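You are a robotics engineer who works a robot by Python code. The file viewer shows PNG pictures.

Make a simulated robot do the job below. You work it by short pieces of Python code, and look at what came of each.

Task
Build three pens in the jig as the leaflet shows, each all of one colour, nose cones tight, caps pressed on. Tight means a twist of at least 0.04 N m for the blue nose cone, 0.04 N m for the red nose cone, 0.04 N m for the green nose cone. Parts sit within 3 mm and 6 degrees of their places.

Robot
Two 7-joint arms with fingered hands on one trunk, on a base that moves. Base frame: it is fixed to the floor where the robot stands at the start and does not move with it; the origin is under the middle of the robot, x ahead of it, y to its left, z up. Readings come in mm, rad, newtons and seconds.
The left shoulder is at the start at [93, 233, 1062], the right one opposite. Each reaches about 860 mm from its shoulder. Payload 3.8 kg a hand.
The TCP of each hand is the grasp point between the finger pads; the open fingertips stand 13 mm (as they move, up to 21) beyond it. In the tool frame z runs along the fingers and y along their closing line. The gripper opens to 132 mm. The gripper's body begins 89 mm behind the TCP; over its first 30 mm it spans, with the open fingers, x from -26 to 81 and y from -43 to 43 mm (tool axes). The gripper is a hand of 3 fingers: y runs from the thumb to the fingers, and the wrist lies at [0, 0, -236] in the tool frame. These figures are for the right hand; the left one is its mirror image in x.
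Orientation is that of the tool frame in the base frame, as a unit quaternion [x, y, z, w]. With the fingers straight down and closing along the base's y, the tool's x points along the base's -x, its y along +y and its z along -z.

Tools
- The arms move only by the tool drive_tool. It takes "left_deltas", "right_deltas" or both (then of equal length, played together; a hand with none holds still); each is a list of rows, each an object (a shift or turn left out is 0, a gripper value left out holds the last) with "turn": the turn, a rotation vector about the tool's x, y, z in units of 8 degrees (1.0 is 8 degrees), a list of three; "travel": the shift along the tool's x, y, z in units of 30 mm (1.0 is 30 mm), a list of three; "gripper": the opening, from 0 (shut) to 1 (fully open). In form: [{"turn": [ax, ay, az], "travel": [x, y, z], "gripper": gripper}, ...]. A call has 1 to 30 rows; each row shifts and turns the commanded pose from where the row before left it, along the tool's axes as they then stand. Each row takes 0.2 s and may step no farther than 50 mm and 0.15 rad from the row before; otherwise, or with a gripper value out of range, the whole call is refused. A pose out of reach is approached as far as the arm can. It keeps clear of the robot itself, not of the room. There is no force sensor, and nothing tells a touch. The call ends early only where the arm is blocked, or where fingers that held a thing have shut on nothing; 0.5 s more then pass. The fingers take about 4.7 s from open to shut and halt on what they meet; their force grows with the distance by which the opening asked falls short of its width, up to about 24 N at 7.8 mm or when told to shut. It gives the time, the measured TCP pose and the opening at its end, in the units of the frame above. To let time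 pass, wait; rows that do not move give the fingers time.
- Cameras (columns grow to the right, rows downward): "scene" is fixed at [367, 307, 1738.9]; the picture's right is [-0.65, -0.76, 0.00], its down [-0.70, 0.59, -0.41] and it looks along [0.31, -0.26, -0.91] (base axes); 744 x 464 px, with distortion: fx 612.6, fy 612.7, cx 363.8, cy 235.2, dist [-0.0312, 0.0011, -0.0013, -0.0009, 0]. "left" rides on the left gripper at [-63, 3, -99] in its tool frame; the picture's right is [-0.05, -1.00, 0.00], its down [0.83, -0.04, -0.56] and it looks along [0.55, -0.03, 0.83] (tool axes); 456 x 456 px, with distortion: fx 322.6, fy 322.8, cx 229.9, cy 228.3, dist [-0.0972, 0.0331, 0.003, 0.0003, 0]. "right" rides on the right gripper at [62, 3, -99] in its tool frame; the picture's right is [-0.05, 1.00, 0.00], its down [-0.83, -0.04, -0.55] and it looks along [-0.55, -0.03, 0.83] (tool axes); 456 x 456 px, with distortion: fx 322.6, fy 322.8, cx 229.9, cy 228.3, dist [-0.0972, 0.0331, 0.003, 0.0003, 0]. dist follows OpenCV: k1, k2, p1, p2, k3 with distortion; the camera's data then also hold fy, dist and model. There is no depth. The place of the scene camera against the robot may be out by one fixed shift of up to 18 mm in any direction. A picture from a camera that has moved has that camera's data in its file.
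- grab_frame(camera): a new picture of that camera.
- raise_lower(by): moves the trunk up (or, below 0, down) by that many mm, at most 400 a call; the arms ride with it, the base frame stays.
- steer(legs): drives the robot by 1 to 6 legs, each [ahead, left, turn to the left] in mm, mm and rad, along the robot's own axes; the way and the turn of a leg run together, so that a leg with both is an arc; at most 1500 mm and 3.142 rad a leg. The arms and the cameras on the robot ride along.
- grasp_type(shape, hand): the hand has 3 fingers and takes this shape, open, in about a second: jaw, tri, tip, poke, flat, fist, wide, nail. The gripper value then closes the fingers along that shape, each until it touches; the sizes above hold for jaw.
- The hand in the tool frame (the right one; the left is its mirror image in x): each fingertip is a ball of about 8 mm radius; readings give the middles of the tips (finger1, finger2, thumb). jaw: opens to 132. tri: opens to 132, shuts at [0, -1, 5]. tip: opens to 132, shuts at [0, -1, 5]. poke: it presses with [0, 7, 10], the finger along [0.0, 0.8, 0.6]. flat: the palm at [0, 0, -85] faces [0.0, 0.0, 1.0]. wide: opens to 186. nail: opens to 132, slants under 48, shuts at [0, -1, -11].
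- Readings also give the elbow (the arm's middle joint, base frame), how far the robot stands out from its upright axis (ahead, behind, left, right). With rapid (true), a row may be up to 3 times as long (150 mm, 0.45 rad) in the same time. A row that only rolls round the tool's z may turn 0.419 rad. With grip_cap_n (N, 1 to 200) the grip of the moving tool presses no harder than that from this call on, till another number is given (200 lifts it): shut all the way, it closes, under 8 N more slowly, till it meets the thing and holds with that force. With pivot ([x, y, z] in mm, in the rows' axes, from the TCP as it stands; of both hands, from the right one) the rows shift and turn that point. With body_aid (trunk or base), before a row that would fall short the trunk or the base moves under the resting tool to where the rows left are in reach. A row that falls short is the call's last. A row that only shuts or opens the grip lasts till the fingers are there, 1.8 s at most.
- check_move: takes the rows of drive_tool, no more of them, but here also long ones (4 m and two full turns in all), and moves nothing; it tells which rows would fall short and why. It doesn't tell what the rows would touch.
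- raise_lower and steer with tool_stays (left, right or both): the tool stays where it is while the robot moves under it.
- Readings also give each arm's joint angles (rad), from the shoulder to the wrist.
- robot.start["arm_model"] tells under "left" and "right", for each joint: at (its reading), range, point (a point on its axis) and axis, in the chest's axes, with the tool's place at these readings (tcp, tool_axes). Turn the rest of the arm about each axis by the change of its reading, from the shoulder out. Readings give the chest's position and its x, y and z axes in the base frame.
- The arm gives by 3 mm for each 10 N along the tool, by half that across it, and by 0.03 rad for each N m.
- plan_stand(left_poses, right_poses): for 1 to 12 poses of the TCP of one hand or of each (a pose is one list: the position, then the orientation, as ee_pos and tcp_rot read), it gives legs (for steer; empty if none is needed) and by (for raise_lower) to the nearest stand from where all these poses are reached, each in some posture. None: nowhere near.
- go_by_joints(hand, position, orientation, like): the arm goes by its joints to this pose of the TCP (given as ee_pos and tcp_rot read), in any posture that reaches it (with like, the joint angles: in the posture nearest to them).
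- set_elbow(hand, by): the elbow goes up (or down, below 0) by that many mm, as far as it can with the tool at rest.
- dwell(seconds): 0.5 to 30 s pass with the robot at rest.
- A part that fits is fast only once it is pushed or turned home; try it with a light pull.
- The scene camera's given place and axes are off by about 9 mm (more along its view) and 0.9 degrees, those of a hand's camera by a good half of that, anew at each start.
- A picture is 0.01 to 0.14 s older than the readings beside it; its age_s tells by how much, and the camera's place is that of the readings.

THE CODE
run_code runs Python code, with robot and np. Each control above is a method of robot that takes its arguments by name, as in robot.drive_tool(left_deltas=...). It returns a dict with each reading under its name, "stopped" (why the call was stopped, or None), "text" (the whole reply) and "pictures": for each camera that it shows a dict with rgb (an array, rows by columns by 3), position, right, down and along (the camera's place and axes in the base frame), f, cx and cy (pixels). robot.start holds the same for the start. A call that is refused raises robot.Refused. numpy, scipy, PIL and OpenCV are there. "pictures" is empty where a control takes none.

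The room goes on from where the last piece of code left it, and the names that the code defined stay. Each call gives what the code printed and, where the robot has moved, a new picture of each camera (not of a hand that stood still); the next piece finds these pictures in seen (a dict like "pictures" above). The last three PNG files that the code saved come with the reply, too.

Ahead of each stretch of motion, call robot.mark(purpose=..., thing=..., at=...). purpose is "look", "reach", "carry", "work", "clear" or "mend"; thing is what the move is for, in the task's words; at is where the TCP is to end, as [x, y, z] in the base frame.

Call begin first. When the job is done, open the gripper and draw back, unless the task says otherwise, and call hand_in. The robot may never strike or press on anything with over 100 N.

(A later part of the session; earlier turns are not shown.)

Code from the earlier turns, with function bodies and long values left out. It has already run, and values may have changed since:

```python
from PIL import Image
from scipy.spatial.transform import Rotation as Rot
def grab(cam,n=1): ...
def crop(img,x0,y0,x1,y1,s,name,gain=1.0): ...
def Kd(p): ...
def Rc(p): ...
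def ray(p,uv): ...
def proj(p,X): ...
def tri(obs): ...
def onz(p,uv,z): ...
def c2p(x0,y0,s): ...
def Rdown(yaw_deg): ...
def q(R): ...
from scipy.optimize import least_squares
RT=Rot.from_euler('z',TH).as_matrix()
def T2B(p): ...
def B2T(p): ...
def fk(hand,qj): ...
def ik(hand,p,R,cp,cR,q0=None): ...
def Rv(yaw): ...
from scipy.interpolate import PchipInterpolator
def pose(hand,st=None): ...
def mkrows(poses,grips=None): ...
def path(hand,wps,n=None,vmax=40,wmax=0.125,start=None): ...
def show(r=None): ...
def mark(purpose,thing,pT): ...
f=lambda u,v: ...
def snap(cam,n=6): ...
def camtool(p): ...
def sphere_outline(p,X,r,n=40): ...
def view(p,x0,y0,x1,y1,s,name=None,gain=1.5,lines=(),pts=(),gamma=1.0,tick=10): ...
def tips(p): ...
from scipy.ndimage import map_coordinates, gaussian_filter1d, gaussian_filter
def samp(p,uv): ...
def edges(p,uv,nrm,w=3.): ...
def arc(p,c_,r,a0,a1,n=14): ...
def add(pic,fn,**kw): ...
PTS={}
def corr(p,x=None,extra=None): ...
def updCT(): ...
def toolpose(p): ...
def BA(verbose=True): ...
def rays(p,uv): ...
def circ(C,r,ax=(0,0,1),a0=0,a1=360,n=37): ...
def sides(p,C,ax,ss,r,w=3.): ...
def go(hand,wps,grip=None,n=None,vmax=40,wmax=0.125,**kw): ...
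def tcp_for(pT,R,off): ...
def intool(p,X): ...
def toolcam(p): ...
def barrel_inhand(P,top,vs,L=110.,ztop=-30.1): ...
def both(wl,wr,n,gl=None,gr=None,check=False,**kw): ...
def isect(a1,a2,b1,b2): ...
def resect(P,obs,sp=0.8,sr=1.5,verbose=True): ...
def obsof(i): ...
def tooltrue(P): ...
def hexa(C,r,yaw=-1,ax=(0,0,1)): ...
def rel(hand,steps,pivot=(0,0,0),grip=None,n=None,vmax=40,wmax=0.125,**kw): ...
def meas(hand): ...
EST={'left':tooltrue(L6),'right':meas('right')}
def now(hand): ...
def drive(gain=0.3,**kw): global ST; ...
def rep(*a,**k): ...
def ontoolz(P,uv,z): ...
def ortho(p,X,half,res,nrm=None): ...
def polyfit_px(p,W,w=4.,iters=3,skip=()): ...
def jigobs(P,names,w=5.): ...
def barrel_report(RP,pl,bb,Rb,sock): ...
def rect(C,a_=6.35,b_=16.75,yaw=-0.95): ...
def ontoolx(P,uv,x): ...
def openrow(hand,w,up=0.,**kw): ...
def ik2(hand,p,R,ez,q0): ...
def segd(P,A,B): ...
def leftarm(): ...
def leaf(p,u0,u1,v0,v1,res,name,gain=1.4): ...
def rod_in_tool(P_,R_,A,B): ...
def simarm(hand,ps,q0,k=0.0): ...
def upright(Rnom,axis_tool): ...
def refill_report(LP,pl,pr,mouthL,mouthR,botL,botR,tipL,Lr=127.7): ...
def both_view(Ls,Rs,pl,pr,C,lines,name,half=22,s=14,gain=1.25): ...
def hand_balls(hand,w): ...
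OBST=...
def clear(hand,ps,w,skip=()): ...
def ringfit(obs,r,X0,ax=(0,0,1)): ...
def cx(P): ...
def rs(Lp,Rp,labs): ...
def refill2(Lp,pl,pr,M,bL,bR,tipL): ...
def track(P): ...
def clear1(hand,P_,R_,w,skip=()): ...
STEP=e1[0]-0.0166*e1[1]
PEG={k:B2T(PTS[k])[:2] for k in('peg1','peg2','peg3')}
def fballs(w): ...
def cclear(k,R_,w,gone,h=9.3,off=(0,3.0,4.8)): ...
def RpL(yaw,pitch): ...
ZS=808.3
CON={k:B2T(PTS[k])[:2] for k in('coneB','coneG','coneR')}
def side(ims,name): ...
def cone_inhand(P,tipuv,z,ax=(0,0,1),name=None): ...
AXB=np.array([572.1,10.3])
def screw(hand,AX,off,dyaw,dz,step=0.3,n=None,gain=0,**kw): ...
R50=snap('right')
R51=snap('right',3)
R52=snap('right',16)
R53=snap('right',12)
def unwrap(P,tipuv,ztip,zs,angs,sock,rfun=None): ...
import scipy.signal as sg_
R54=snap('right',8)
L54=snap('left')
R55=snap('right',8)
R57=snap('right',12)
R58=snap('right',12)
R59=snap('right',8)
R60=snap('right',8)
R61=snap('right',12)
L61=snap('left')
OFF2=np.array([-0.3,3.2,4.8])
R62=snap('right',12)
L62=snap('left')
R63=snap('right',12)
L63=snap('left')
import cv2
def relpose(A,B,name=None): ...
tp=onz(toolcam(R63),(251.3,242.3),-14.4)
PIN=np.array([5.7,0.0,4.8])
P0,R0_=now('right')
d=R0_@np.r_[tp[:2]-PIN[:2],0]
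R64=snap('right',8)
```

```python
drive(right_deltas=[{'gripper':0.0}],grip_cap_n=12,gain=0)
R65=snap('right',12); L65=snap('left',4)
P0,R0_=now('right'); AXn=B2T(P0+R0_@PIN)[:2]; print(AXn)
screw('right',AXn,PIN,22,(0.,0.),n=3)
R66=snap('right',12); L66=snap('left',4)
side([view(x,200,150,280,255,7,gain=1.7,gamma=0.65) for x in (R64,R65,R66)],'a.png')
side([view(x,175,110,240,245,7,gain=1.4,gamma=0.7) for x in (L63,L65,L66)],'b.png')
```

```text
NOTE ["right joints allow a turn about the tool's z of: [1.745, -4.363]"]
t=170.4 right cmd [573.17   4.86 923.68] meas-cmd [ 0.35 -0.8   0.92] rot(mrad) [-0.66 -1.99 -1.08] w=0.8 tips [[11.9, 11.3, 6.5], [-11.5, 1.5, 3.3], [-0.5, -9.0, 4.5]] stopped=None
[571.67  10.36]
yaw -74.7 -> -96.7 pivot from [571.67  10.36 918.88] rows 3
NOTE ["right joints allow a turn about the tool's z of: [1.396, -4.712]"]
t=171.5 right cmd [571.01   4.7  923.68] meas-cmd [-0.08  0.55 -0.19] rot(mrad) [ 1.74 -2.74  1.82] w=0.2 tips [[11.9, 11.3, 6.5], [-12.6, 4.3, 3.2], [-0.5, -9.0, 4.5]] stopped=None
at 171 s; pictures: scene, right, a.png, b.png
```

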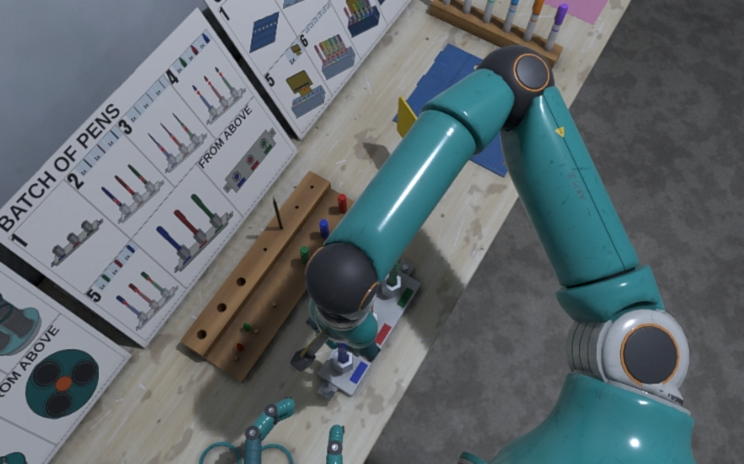

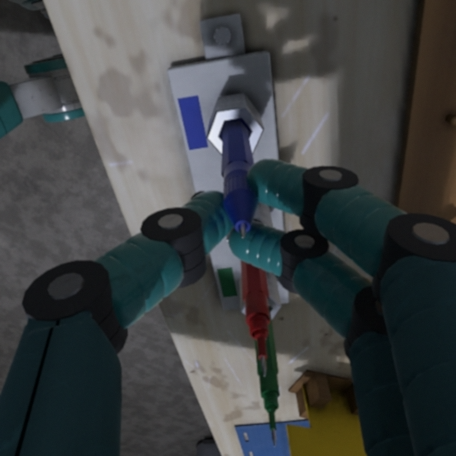

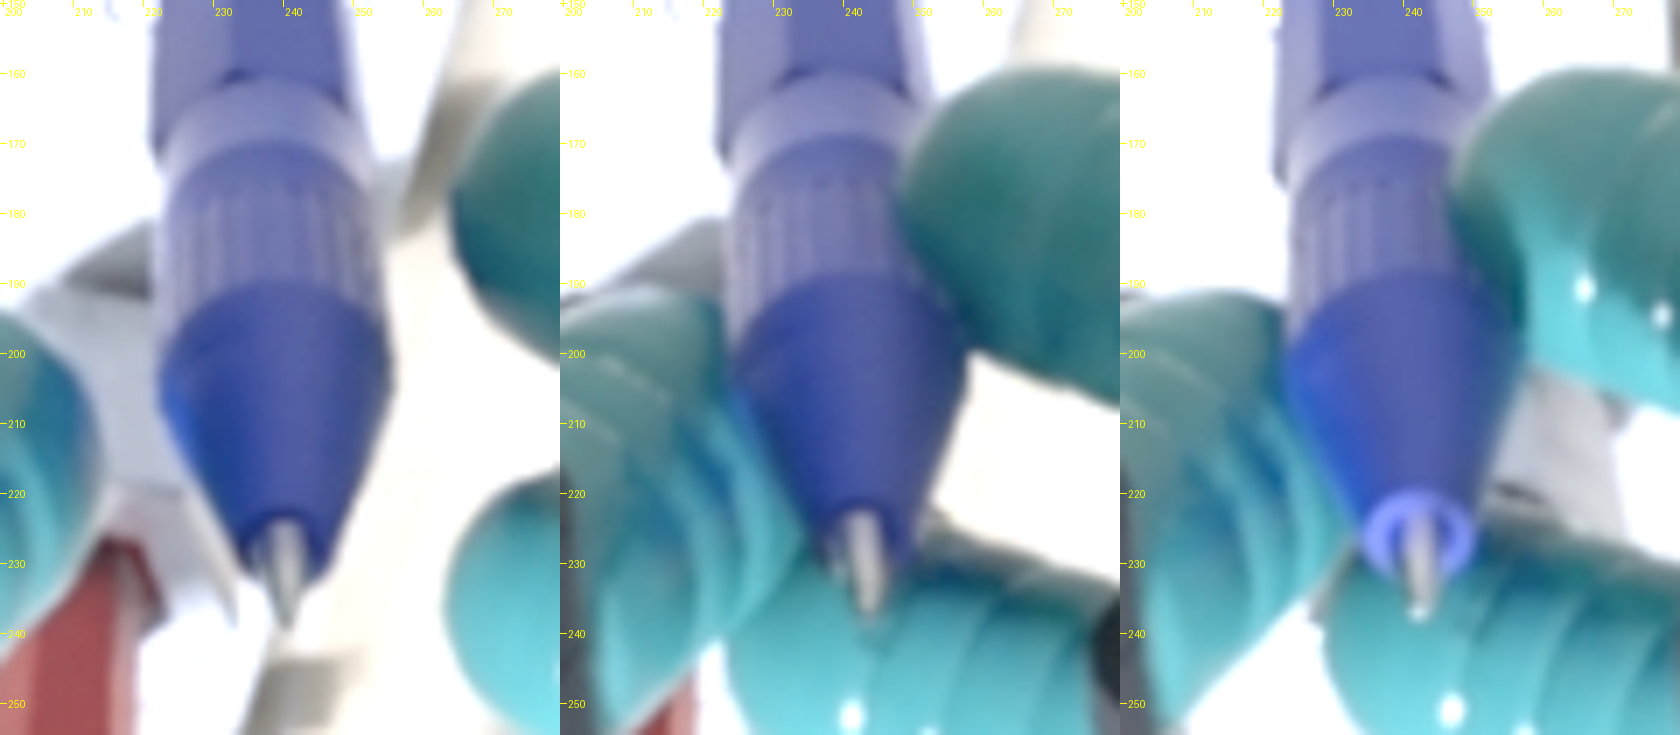

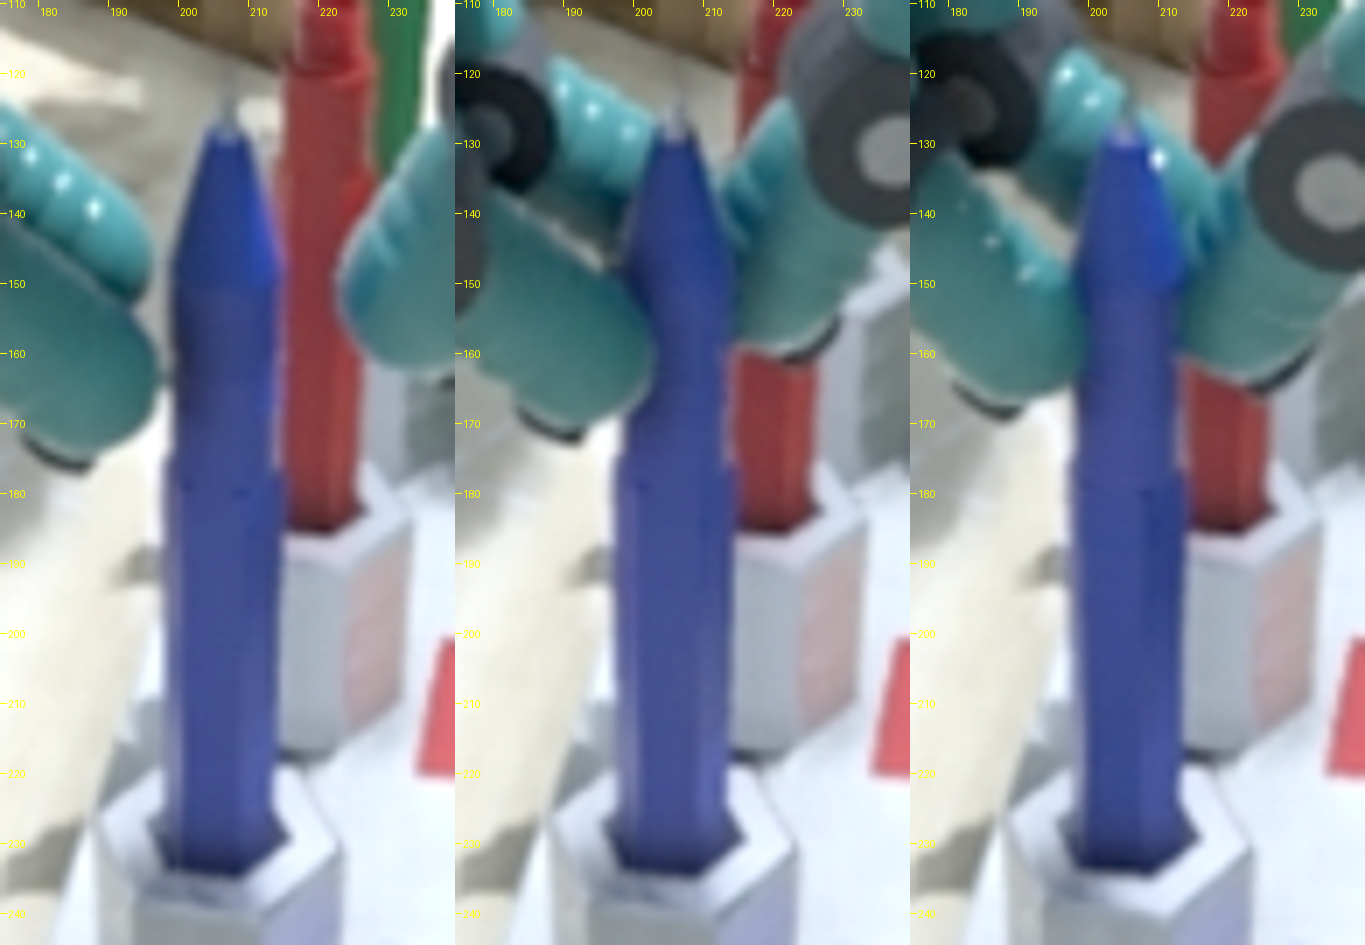

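```python
screw('right',AXn,PIN,22.5,(0.,0.),n=3)
R67=snap('right',12); L67=snap('left',4)
side([view(x,215,155,265,240,11,gain=1.9,gamma=0.75) for x in (R65,R66,R67)],'a.png')
side([view(x,175,110,240,245,7,gain=1.4,gamma=0.7) for x in (L65,L66,L67)],'b.png')
relpose(R65,R66);relpose(R66,R67)
```

```text
yaw -96.7 -> -119.2 pivot from [571.67  10.36 918.88] rows 3
NOTE ["right joints allow a turn about the tool's z of: [1.047, -5.061]"]
t=172.6 right cmd [568.89   5.39 923.68] meas-cmd [-0.91 -0.13 -0.08] rot(mrad) [ 0.37 -4.27 -3.3 ] w=1.2 tips [[12.5, 9.7, 6.3], [-11.7, 3.1, 2.8], [-0.2, -8.6, 4.3]] stopped=None
n 223 floor 63 med 27.37 tool shift [-2.33  3.73 -1.63] rot mrad [28.58 24.68 -4.18] sd [ 23.49  24.32  41.77 133.73 147.33 112.38]
n 227 floor 63 med 30.07 tool shift [ 0.14 -0.16 -9.99] rot mrad [1.78 4.97 6.02] sd [ 35.57  39.46  71.2  211.34 155.1  134.96]
at 173 s; pictures: scene, right, a.png, b.png
```

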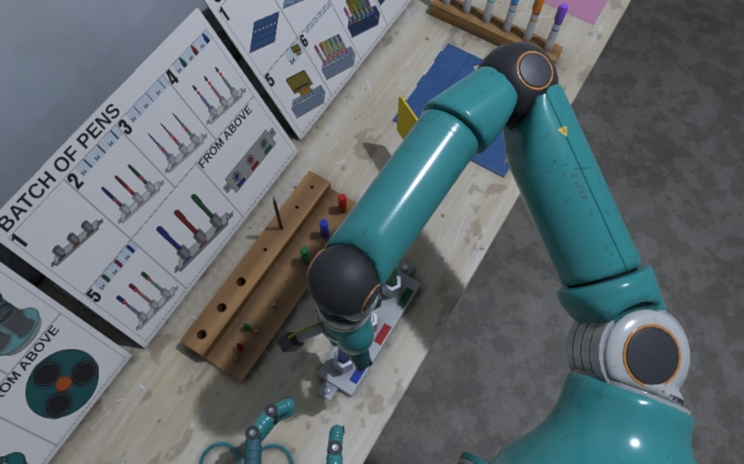

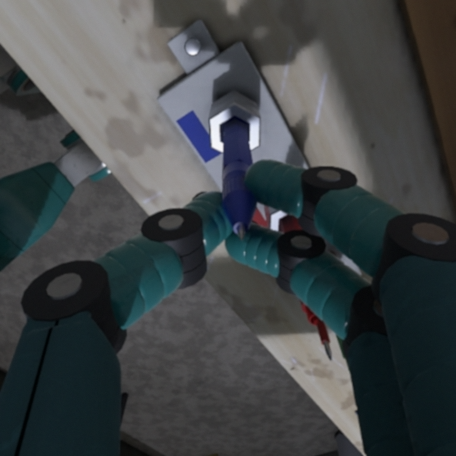

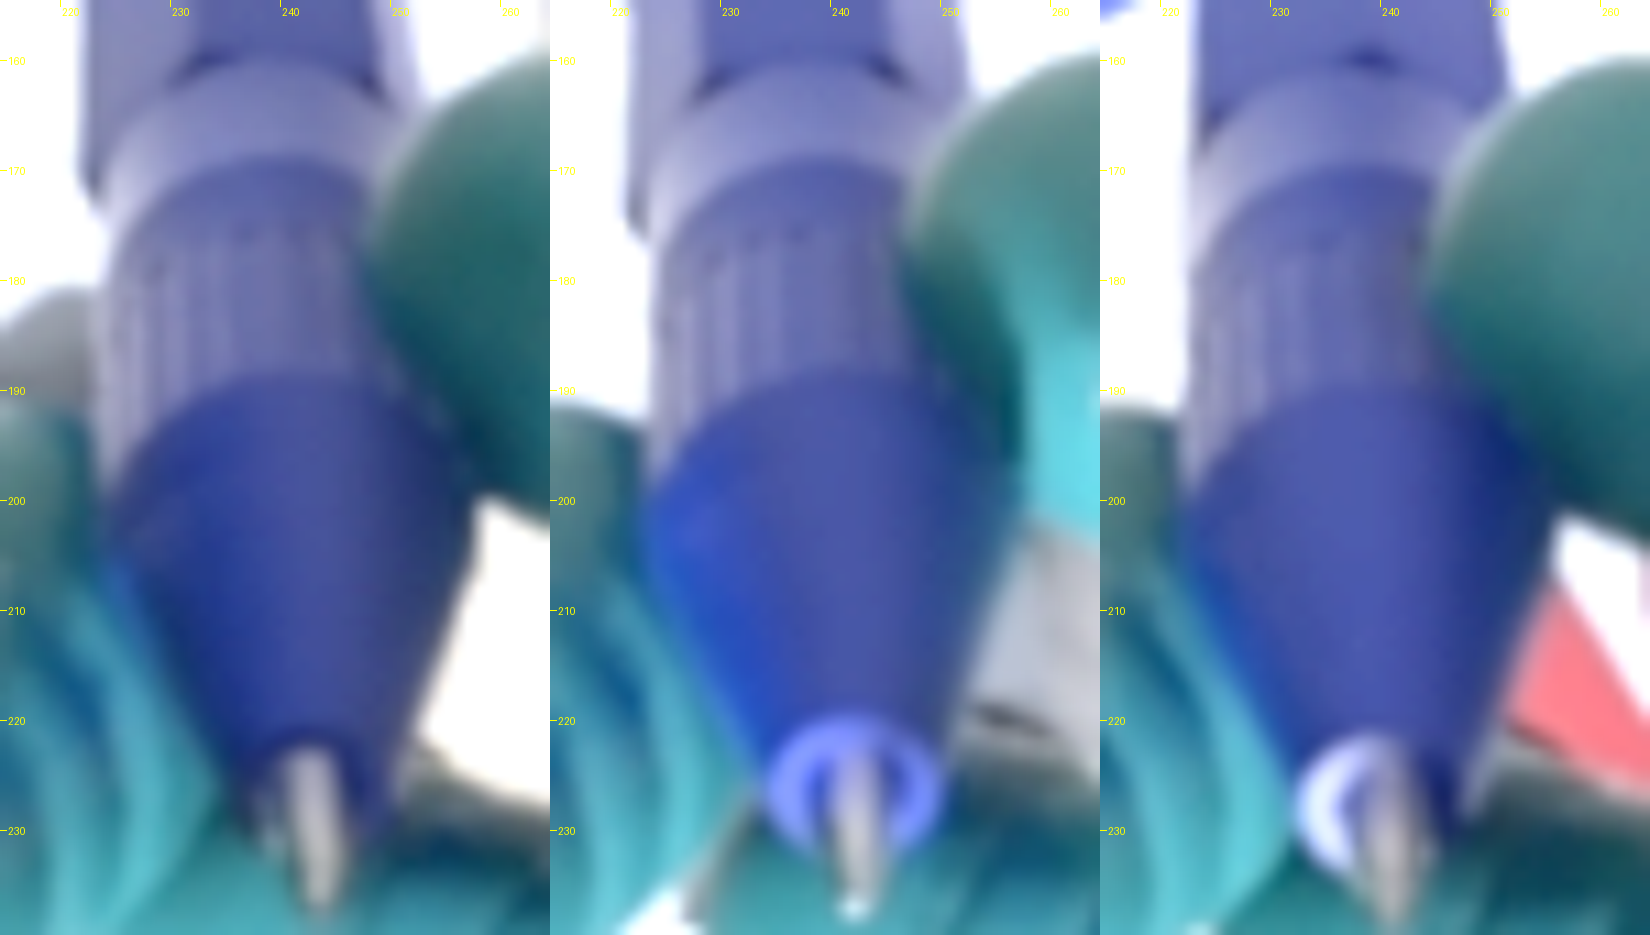

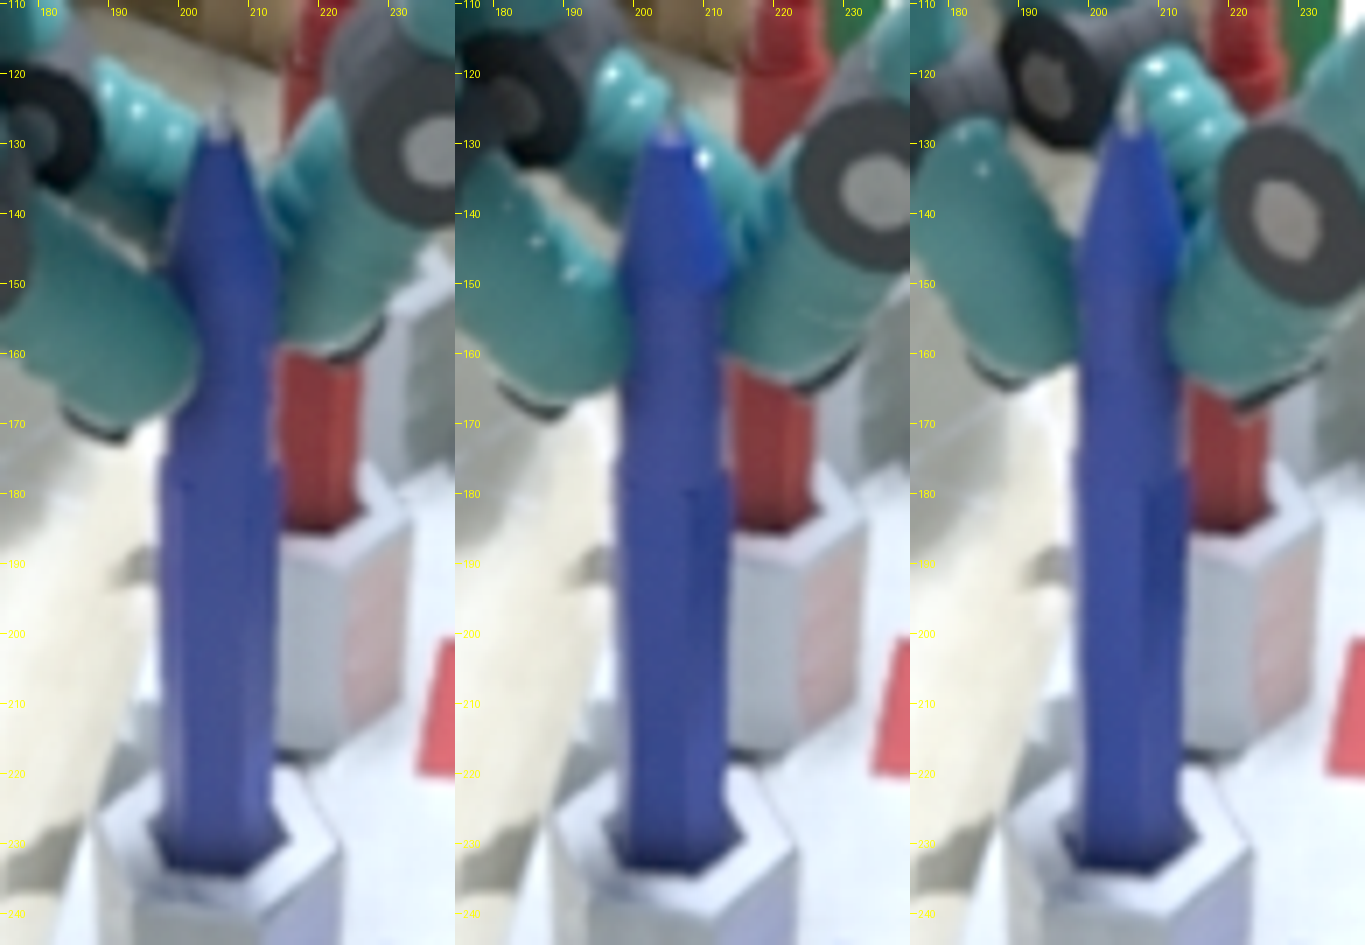

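```python
def ribs(P,tipuv,ztip,sock,lo=-52,hi=-7,show=None):
    zs=np.arange(893,927,0.1); angs=np.arange(-70,70.1,0.5)
    U,az,Tp=unwrap(P,tipuv,ztip,zs,angs,sock); G=U.mean(2)
    dz=ztip-937.9
    c=G[(zs>916.5+dz)&(zs<922.5+dz)].mean(0); c=c-gaussian_filter1d(c,14); w=np.clip(np.sin(np.pi*(angs-lo)/(hi-lo)),0,1)*((angs>lo)&(angs<hi))
    F=(c*w*np.exp(2j*np.pi*angs/15)).sum()/w.sum(); ph=np.degrees(np.angle(F))/24%15
    h=G[(zs>897)&(zs<900.3)].min(0); h=gaussian_filter1d(h,5)-gaussian_filter1d(h,30); pk=sg_.find_peaks(-h,height=1.0)[0]; hx=angs[pk]; hx=hx[np.abs(hx)<45]
    print(f'az {az:.1f} rib phase {ph:.1f} amp {abs(F):.2f} hex corners {hx} rib-hex {np.round((ph-hx)%15,1)} world hex {np.round((az+hx)%60,1)} world rib {(az+ph)%15:.1f}')
    a=np.clip(255*(np.clip(U[::-1],0,255)/255)**0.7*2.0,0,255).astype(np.uint8); return Image.fromarray(a).resize((400,500))
side([ribs(P,uv,937.9,AXB) for P,uv in ((R63,(251.3,242.3)),(R64,(240.1,228.2)),(R65,(242.7,226.8)),(R66,(242.1,226.2)),(R67,(240.2,227.8)))],'a.png')
```

```text
az 107.9 rib phase 7.1 amp 1.10 hex corners [-43.   16.5] rib-hex [5.1 5.6] world hex [4.9 4.4] world rib 10.0
az 105.2 rib phase 6.6 amp 1.15 hex corners [16.] rib-hex [5.6] world hex [1.2] world rib 6.9
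az 106.7 rib phase 10.5 amp 0.28 hex corners [-41.5  20. ] rib-hex [7.  5.5] world hex [5.2 6.7] world rib 12.2
az 84.8 rib phase 8.1 amp 0.46 hex corners [-30.   34.5] rib-hex [8.1 3.6] world hex [54.8 59.3] world rib 2.8
az 60.4 rib phase 12.7 amp 0.18 hex corners [-6.] rib-hex [3.7] world hex [54.4] world rib 13.0
at 173 s; pictures: a.png
```

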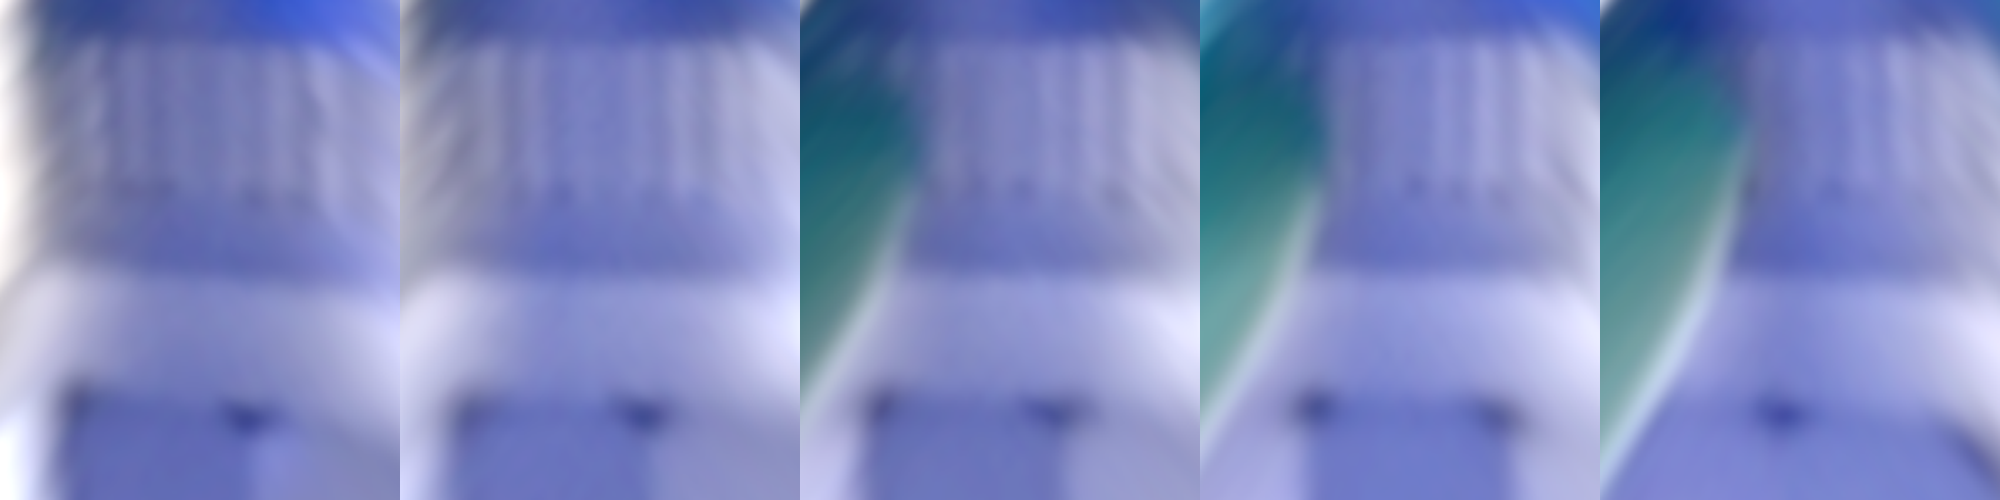

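```python
_=[ribs(P,uv,937.9,AXB,lo=3,hi=52) for P,uv in ((R63,(251.3,242.3)),(R64,(240.1,228.2)),(R65,(242.7,226.8)),(R66,(242.1,226.2)),(R67,(240.2,227.8)))]
_=ribs(R58,(254.0,242.2),938.2,AXB,lo=3,hi=52);_=ribs(R59,(245.5,246.3),938.2,AXB,lo=3,hi=52)
```

```text
az 107.9 rib phase 13.3 amp 1.02 hex corners [-43.   16.5] rib-hex [11.3 11.8] world hex [4.9 4.4] world rib 1.2
az 105.2 rib phase 13.8 amp 1.11 hex corners [16.] rib-hex [12.8] world hex [1.2] world rib 14.0
az 106.7 rib phase 2.8 amp 1.23 hex corners [-41.5  20. ] rib-hex [14.3 12.8] world hex [5.2 6.7] world rib 4.5
az 84.8 rib phase 0.5 amp 1.42 hex corners [-30.   34.5] rib-hex [ 0.5 11. ] world hex [54.8 59.3] world rib 10.2
az 60.4 rib phase 5.7 amp 1.04 hex corners [-6.] rib-hex [11.7] world hex [54.4] world rib 6.0
az 11.4 rib phase 9.3 amp 1.05 hex corners [-7.5] rib-hex [1.8] world hex [3.9] world rib 5.7
az -21.3 rib phase 11.2 amp 0.88 hex corners [-36.5  26. ] rib-hex [2.7 0.2] world hex [2.2 4.7] world rib 4.9
at 173 s; pictures: none, as the robot has not moved
```

```python
screw('right',AXn,PIN,10,(0.,0.),n=2)
R68=snap('right',12)
side([view(x,215,155,265,240,11,gain=1.9,gamma=0.75) for x in (R67,R68)],'a.png')
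```

```text
yaw -119.2 -> -129.2 pivot from [571.67  10.36 918.88] rows 2
NOTE ["right joints allow a turn about the tool's z of: [0.873, -5.236]"]
t=173.4 right cmd [568.07   5.94 923.68] meas-cmd [-0.48 -1.37  0.08] rot(mrad) [-1.43 -4.19 -3.04] w=1.0 tips [[12.5, 9.7, 6.3], [-11.6, 1.1, 2.3], [-0.2, -8.6, 4.3]] stopped=None
at 173 s; pictures: scene, right, a.png
```

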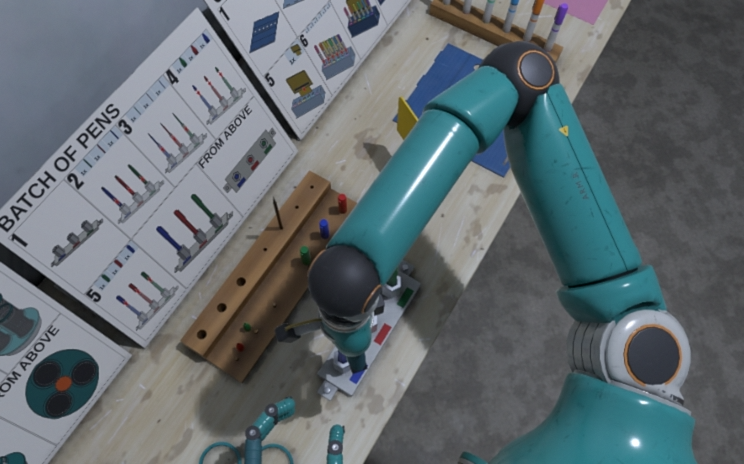

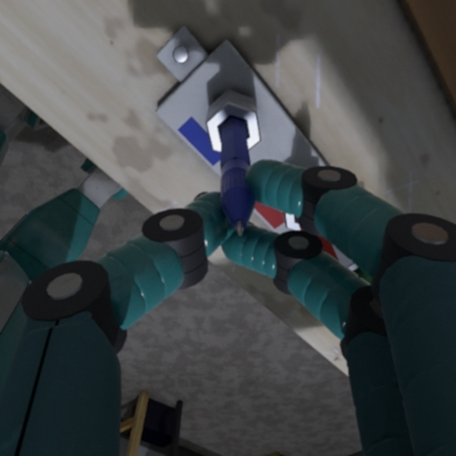

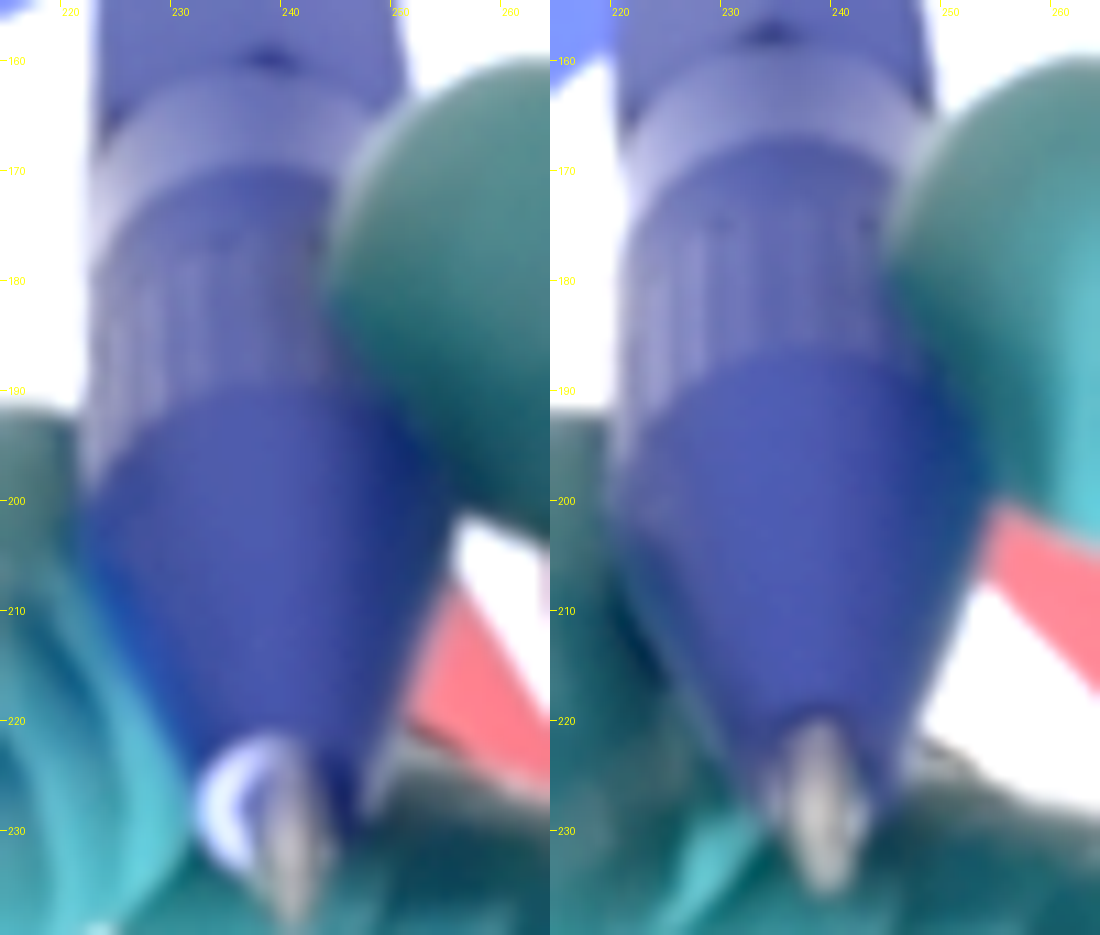

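```python
_=ribs(R68,(238.6,225.0),937.9,AXB,lo=3,hi=52)
print(CON,PEG,STEP)
for k,gone in (('R',['B']),('G',['B','R'])):
  for w in (7,9):
    out=[]
    for yaw in range(-180,180,5):
        c_=cclear(k,Rv(yaw),w,gone); m_=min(c_,key=c_.get); out.append((round(c_[m_],1),yaw,m_))
    print(k,w,[(float(a),b,c) for a,b,c in sorted(out,reverse=True)[:14]])
```

```text
az 50.8 rib phase 0.0 amp 1.42 hex corners [2.] rib-hex [13.] world hex [52.8] world rib 5.9
{'coneB': array([723.98,  10.8 ]), 'coneG': array([729.55,  40.11]), 'coneR': array([720.37,  71.14])} {'peg1': array([713.69, -12.06]), 'peg2': array([714.63,  37.98]), 'peg3': array([715.47,  87.99])} 753.575631302313
Traceback (most recent call last):
  File "code107", line 7, in <module>
    c_=cclear(k,Rv(yaw),w,gone); m_=min(c_,key=c_.get); out.append((round(c_[m_],1),yaw,m_))
  File "code70", line 13, in cclear
    g=tcp_for([*CON[k],ZS+h],R_,off); res={}
                ~~~^^^
KeyError: 'R'
at 173 s; pictures: none, as the robot has not moved
```

```python
for k,gone in (('coneR',['coneB']),('coneG',['coneB','coneR'])):
  for w in (7,9):
    out=[]
    for yaw in range(-180,180,5):
        c_=cclear(k,Rv(yaw),w,gone); m_=min(c_,key=c_.get); out.append((round(c_[m_],1),yaw,m_))
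    print(k,w,[(float(a),b,c) for a,b,c in sorted(out,reverse=True)[:14]])
OBST.pop('coneB',None); OBST['lefthand']=(548,140,1000,45)
def ypath(hand,wps,n,off=(0,0,0)):
    """wps: (fraction, table point of the tool-frame point off, yaw); fingers down; yaw is unwrapped by the caller"""
    P0,R0_=now(hand); off=np.array(off,float); c0=B2T(P0+R0_@off)
    s=[w[0] for w in wps]; Pz=np.array([c0]+[w[1] for w in wps[1:]],float); Y=[w[2] for w in wps]
    w=np.minimum(1,np.minimum(np.arange(n)+1,n-np.arange(n))/2.5); u=np.clip(np.cumsum(w)/w.sum(),0,1)
    f=PchipInterpolator(s,Pz); ps=[(P0,R0_)]
    for x in u:
        R_=Rv(float(np.interp(x,s,Y))); ps.append((T2B(tcp_for(f(x),R_,off)),R_))
    rows=mkrows(ps); print('max step',round(max(np.linalg.norm(r['travel']) for r in rows)*30,1),'max turn',round(max(np.linalg.norm(r['turn']) for r in rows)*np.radians(8),3))
    return ps
def yawnow(hand='right'):
    Y=RT.T@now(hand)[1][:,1]; return (np.degrees(np.arctan2(Y[1],Y[0]))-90+180)%360-180
OFFP=np.array([0,3.0,4.8]); c0=B2T(now('right')[0]+now('right')[1]@OFFP); print(c0,yawnow())
ps=ypath('right',[(0,None,yawnow()),(0.14,[c0[0],c0[1],957],yawnow()+8),(0.45,[640,38,950],-12),(0.85,[715,69,875],125),(1,[*CON['coneR'],ZS+8.9+32],135)],20,OFFP)
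print(clear('right',ps[2:],14))
print(robot.check_move(right_deltas=mkrows(ps))['text'][:600])
```

```text
coneR 7 [(3.5, 135, 'peg3'), (2.8, 140, 'coneG'), (2.4, 130, 'peg3'), (1.9, -95, 'peg3'), (1.9, -100, 'step'), (1.7, 145, 'coneG'), (1.3, 125, 'peg3'), (1.3, -105, 'step'), (0.9, -110, 'step'), (0.8, -90, 'peg3'), (0.7, -115, 'step'), (0.2, 150, 'coneG'), (0.2, 120, 'peg3'), (-0.3, -85, 'peg3')]
coneR 9 [(3.5, 135, 'coneG'), (2.6, 140, 'coneG'), (2.4, 130, 'peg3'), (1.8, -95, 'step'), (1.5, 145, 'coneG'), (1.3, 125, 'peg3'), (1.1, -100, 'step'), (0.8, -90, 'peg3'), (0.5, -105, 'step'), (0.2, 150, 'coneG'), (0.2, 120, 'peg3'), (0.2, -110, 'step'), (-0.1, -115, 'step'), (-0.3, -85, 'peg3')]
coneG 7 [(-0.2, -10, 'peg2'), (-0.7, -15, 'step'), (-1.3, -5, 'peg2'), (-2.0, -20, 'step'), (-2.3, 0, 'peg2'), (-2.4, -160, 'step'), (-2.6, -165, 'peg2'), (-3.1, -25, 'step'), (-3.3, 5, 'peg2'), (-3.4, -155, 'step'), (-3.5, -170, 'peg2'), (-4.0, -30, 'step'), (-4.2, 130, 'peg2'), (-4.2, 10, 'peg2')]
coneG 9 [(-0.2, -10, 'peg2'), (-0.9, -15, 'step'), (-1.3, -5, 'peg2'), (-2.2, -20, 'step'), (-2.3, 0, 'peg2'), (-2.6, -165, 'peg2'), (-2.7, -160, 'step'), (-3.3, 5, 'peg2'), (-3.3, -25, 'step'), (-3.5, -170, 'peg2'), (-3.7, -155, 'step'), (-4.2, 10, 'peg2'), (-4.4, -30, 'step'), (-4.4, -175, 'peg2')]
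[570.39   4.05 918.88] -129.21806188038187
max step 18.3 max turn 0.334
{'K': 123, 'penR': 29, 'penG': 95, 'penB': 2, 'capR': 229, 'capB': 176, 'capG': 123, 'hub': 151, 'coneG': 17, 'coneR': 18, 'peg1': 64, 'peg2': 29, 'peg3': 29, 'lefthand': 48}
every row is in reach
right fingertips at the last pose, as now bent (base frame): [[672.0, 276.0, 848.0], [654.0, 295.0, 852.0], [670.0, 298.0, 850.0]]
at 173 s; pictures: scene
```

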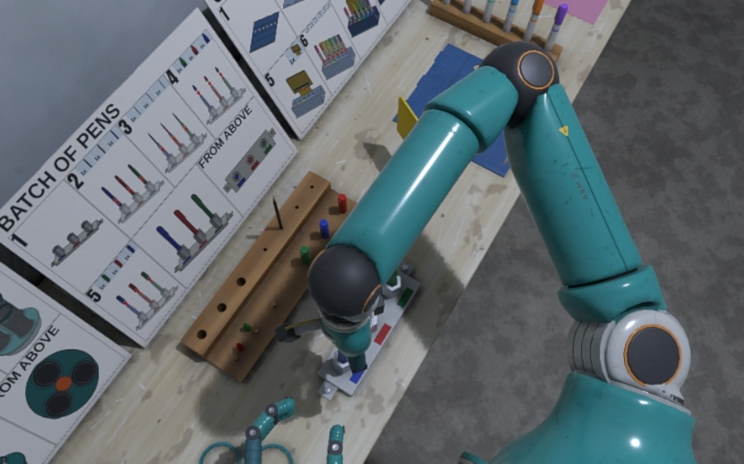

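```python
mark('clear','blue nose cone',(568,6,962))
drive(right_deltas=[{'gripper':17/132}],gain=0)
R69=snap('right',8); relpose(R68,R69)
mark('reach','red nose cone',tcp_for([*CON['coneR'],ZS+8.9],Rv(135),OFFP))
rows=mkrows(ps,[None]*8+[9/132]*12)
try: drive(right_deltas=rows)
except robot.Refused as e:
    print('refused',e); drive(right_deltas=rows,rapid=True)
R70=snap('right',8); L70=snap('left',6)
pr=corr(R70); names=['coneR','coneG','peg1','peg2','peg3','holeR','holeB','holeG','rackL']
view(R70,0,0,456,456,3,'a.png',pts=[proj(pr,PTS[k]) for k in names],tick=20,gamma=0.8)
side([view(L70,175,80,255,245,6,gain=1.4,gamma=0.7)],'b.png')
print({k:B2T(PTS[k]) for k in names})
```

```text
NOTE ["right joints allow a turn about the tool's z of: [0.873, -5.236]"]
t=174.9 right cmd [568.07   5.94 923.68] meas-cmd [-0.63  0.34 -0.32] rot(mrad) [-0.39 -5.51 -2.73] w=17.9 tips [[12.1, 17.2, 5.8], [-12.2, 16.1, 4.3], [-0.2, -18.4, 3.1]] stopped=None
n 351 floor 205 med 0.08 tool shift [ 1.23  0.25 -0.17] rot mrad [ 0.07  0.92 -0.3 ] sd [0.02 0.02 0.06 0.1  0.04 0.06]
refused row 5 steps farther than a row can; nothing moved
NOTE ["right joints allow a turn about the tool's z of: [5.76, -0.175]"]
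t=179.3 right cmd [722.49  73.27 854.  ] meas-cmd [-0.6  -0.46 -0.7 ] rot(mrad) [-0.72  1.87 -5.71] w=8.0 tips [[12.6, 11.4, 4.9], [-11.8, 11.7, 4.8], [0.3, -12.7, 3.5]] stopped=None
{'coneR': array([720.37,  71.14, 832.16]), 'coneG': array([729.55,  40.11, 832.13]), 'peg1': array([713.6 , -12.07, 814.52]), 'peg2': array([714.64,  37.88, 814.71]), 'peg3': array([715.48,  87.88, 815.07]), 'holeR': array([774.82, -13.19, 830.94]), 'holeB': array([775.79,  36.56, 830.78]), 'holeG': array([776.65,  86.72, 830.47]), 'rackL': array([689.65, 112.64, 808.14])}
at 179 s; pictures: scene, right, a.png, b.png
```

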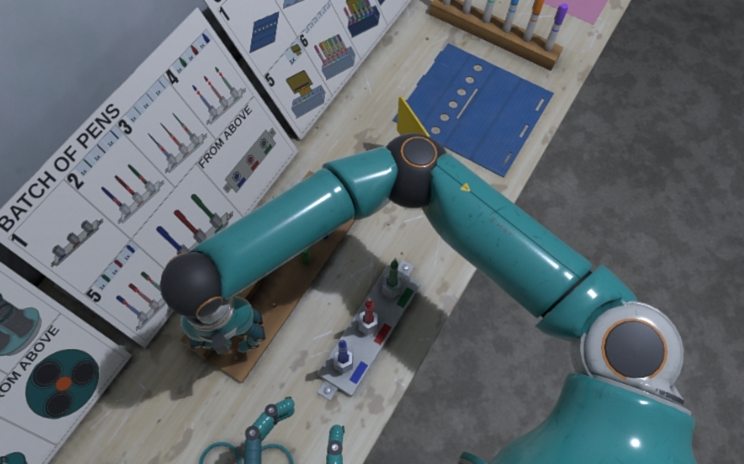

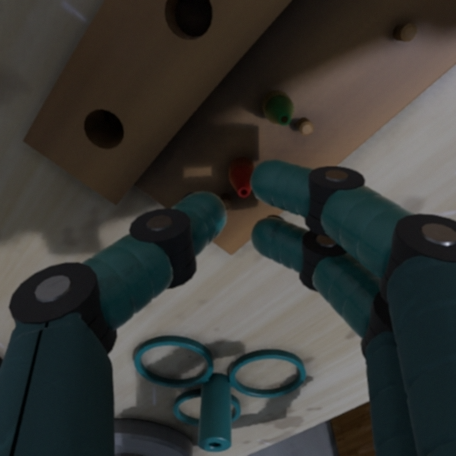

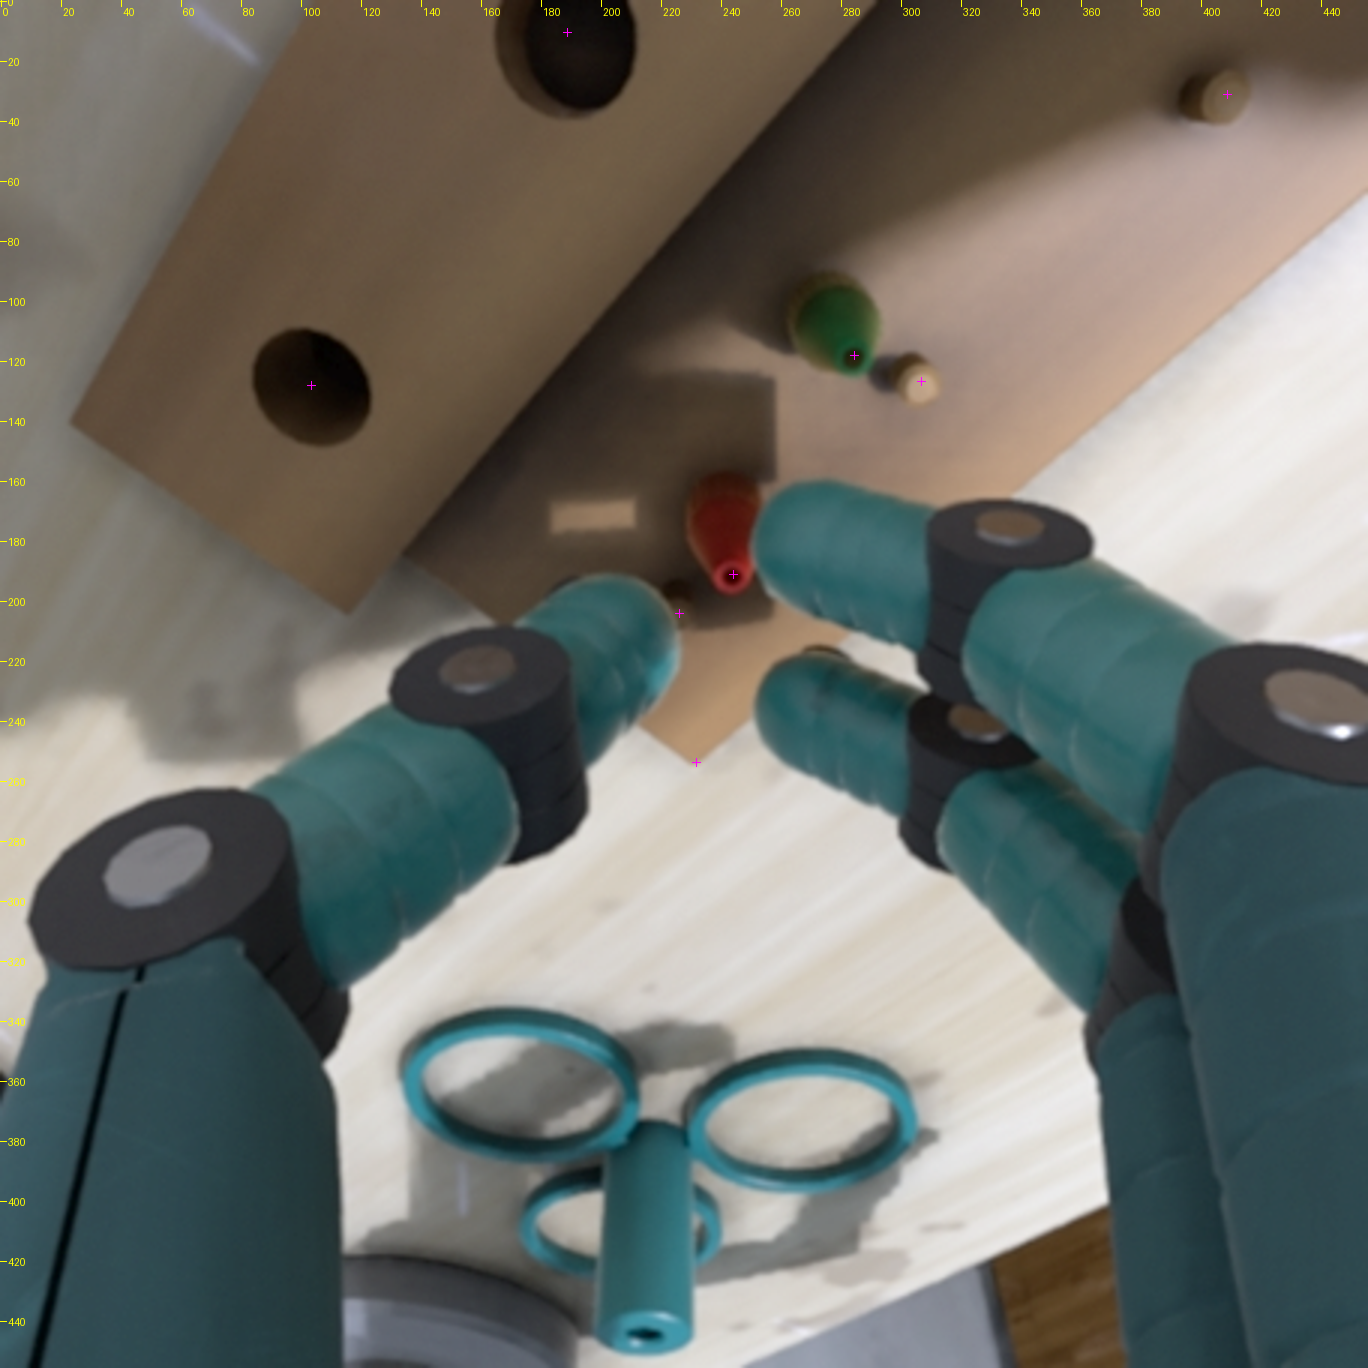

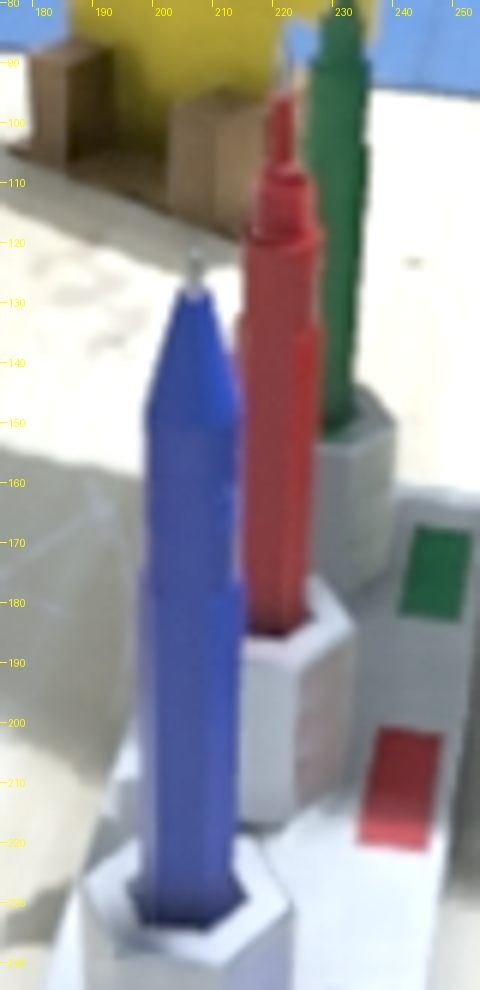

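```python
c3=lambda x,y:((x+.5)/3-.5,(y+.5)/3-.5)
pr=resect(R70,{'coneR':c3(732,576.5),'coneG':c3(852.5,358.5),'peg2':c3(920.5,387),'peg1':c3(1224,97),'holeG':c3(312,387),'rackL':c3(693,765)})
Pt,Rt=tooltrue(R70); print(B2T(Pt),B2T(EST['right'][0]),Rt.T@(PTS['coneR']-Pt)); EST['right']=(Pt,Rt)
tg=tcp_for([*CON['coneR'],ZS+8.4],Rv(135),OFFP)
go('right',[(tg,Rv(135))],n=5)
R71=snap('right',8); pc=toolcam(R71)
view(R71,180,140,320,290,7,'a.png',gain=2.2,gamma=0.7,pts=[proj(pc,np.array([0,3,4.8+8.4-24]))],lines=[proj(pc,circ(np.array([0,3,13.2]),6))])
```

```text
resect [ 0.15 -0.21  0.22 -0.93 -1.04  0.65] rms 0.42
[722.27  72.34 853.24] [722.31  73.13 853.79] [-0.52  2.15 21.08]
NOTE ["right joints allow a turn about the tool's z of: [5.585, -0.175]"]
t=180.6 right cmd [722.49  73.27 821.5 ] meas-cmd [-0.3   0.73  0.92] rot(mrad) [1.1  0.87 1.79] w=8.1 tips [[12.6, 11.4, 4.9], [-11.8, 11.7, 4.8], [0.3, -12.7, 3.5]] stopped=None
at 181 s; pictures: scene, right, a.png
```

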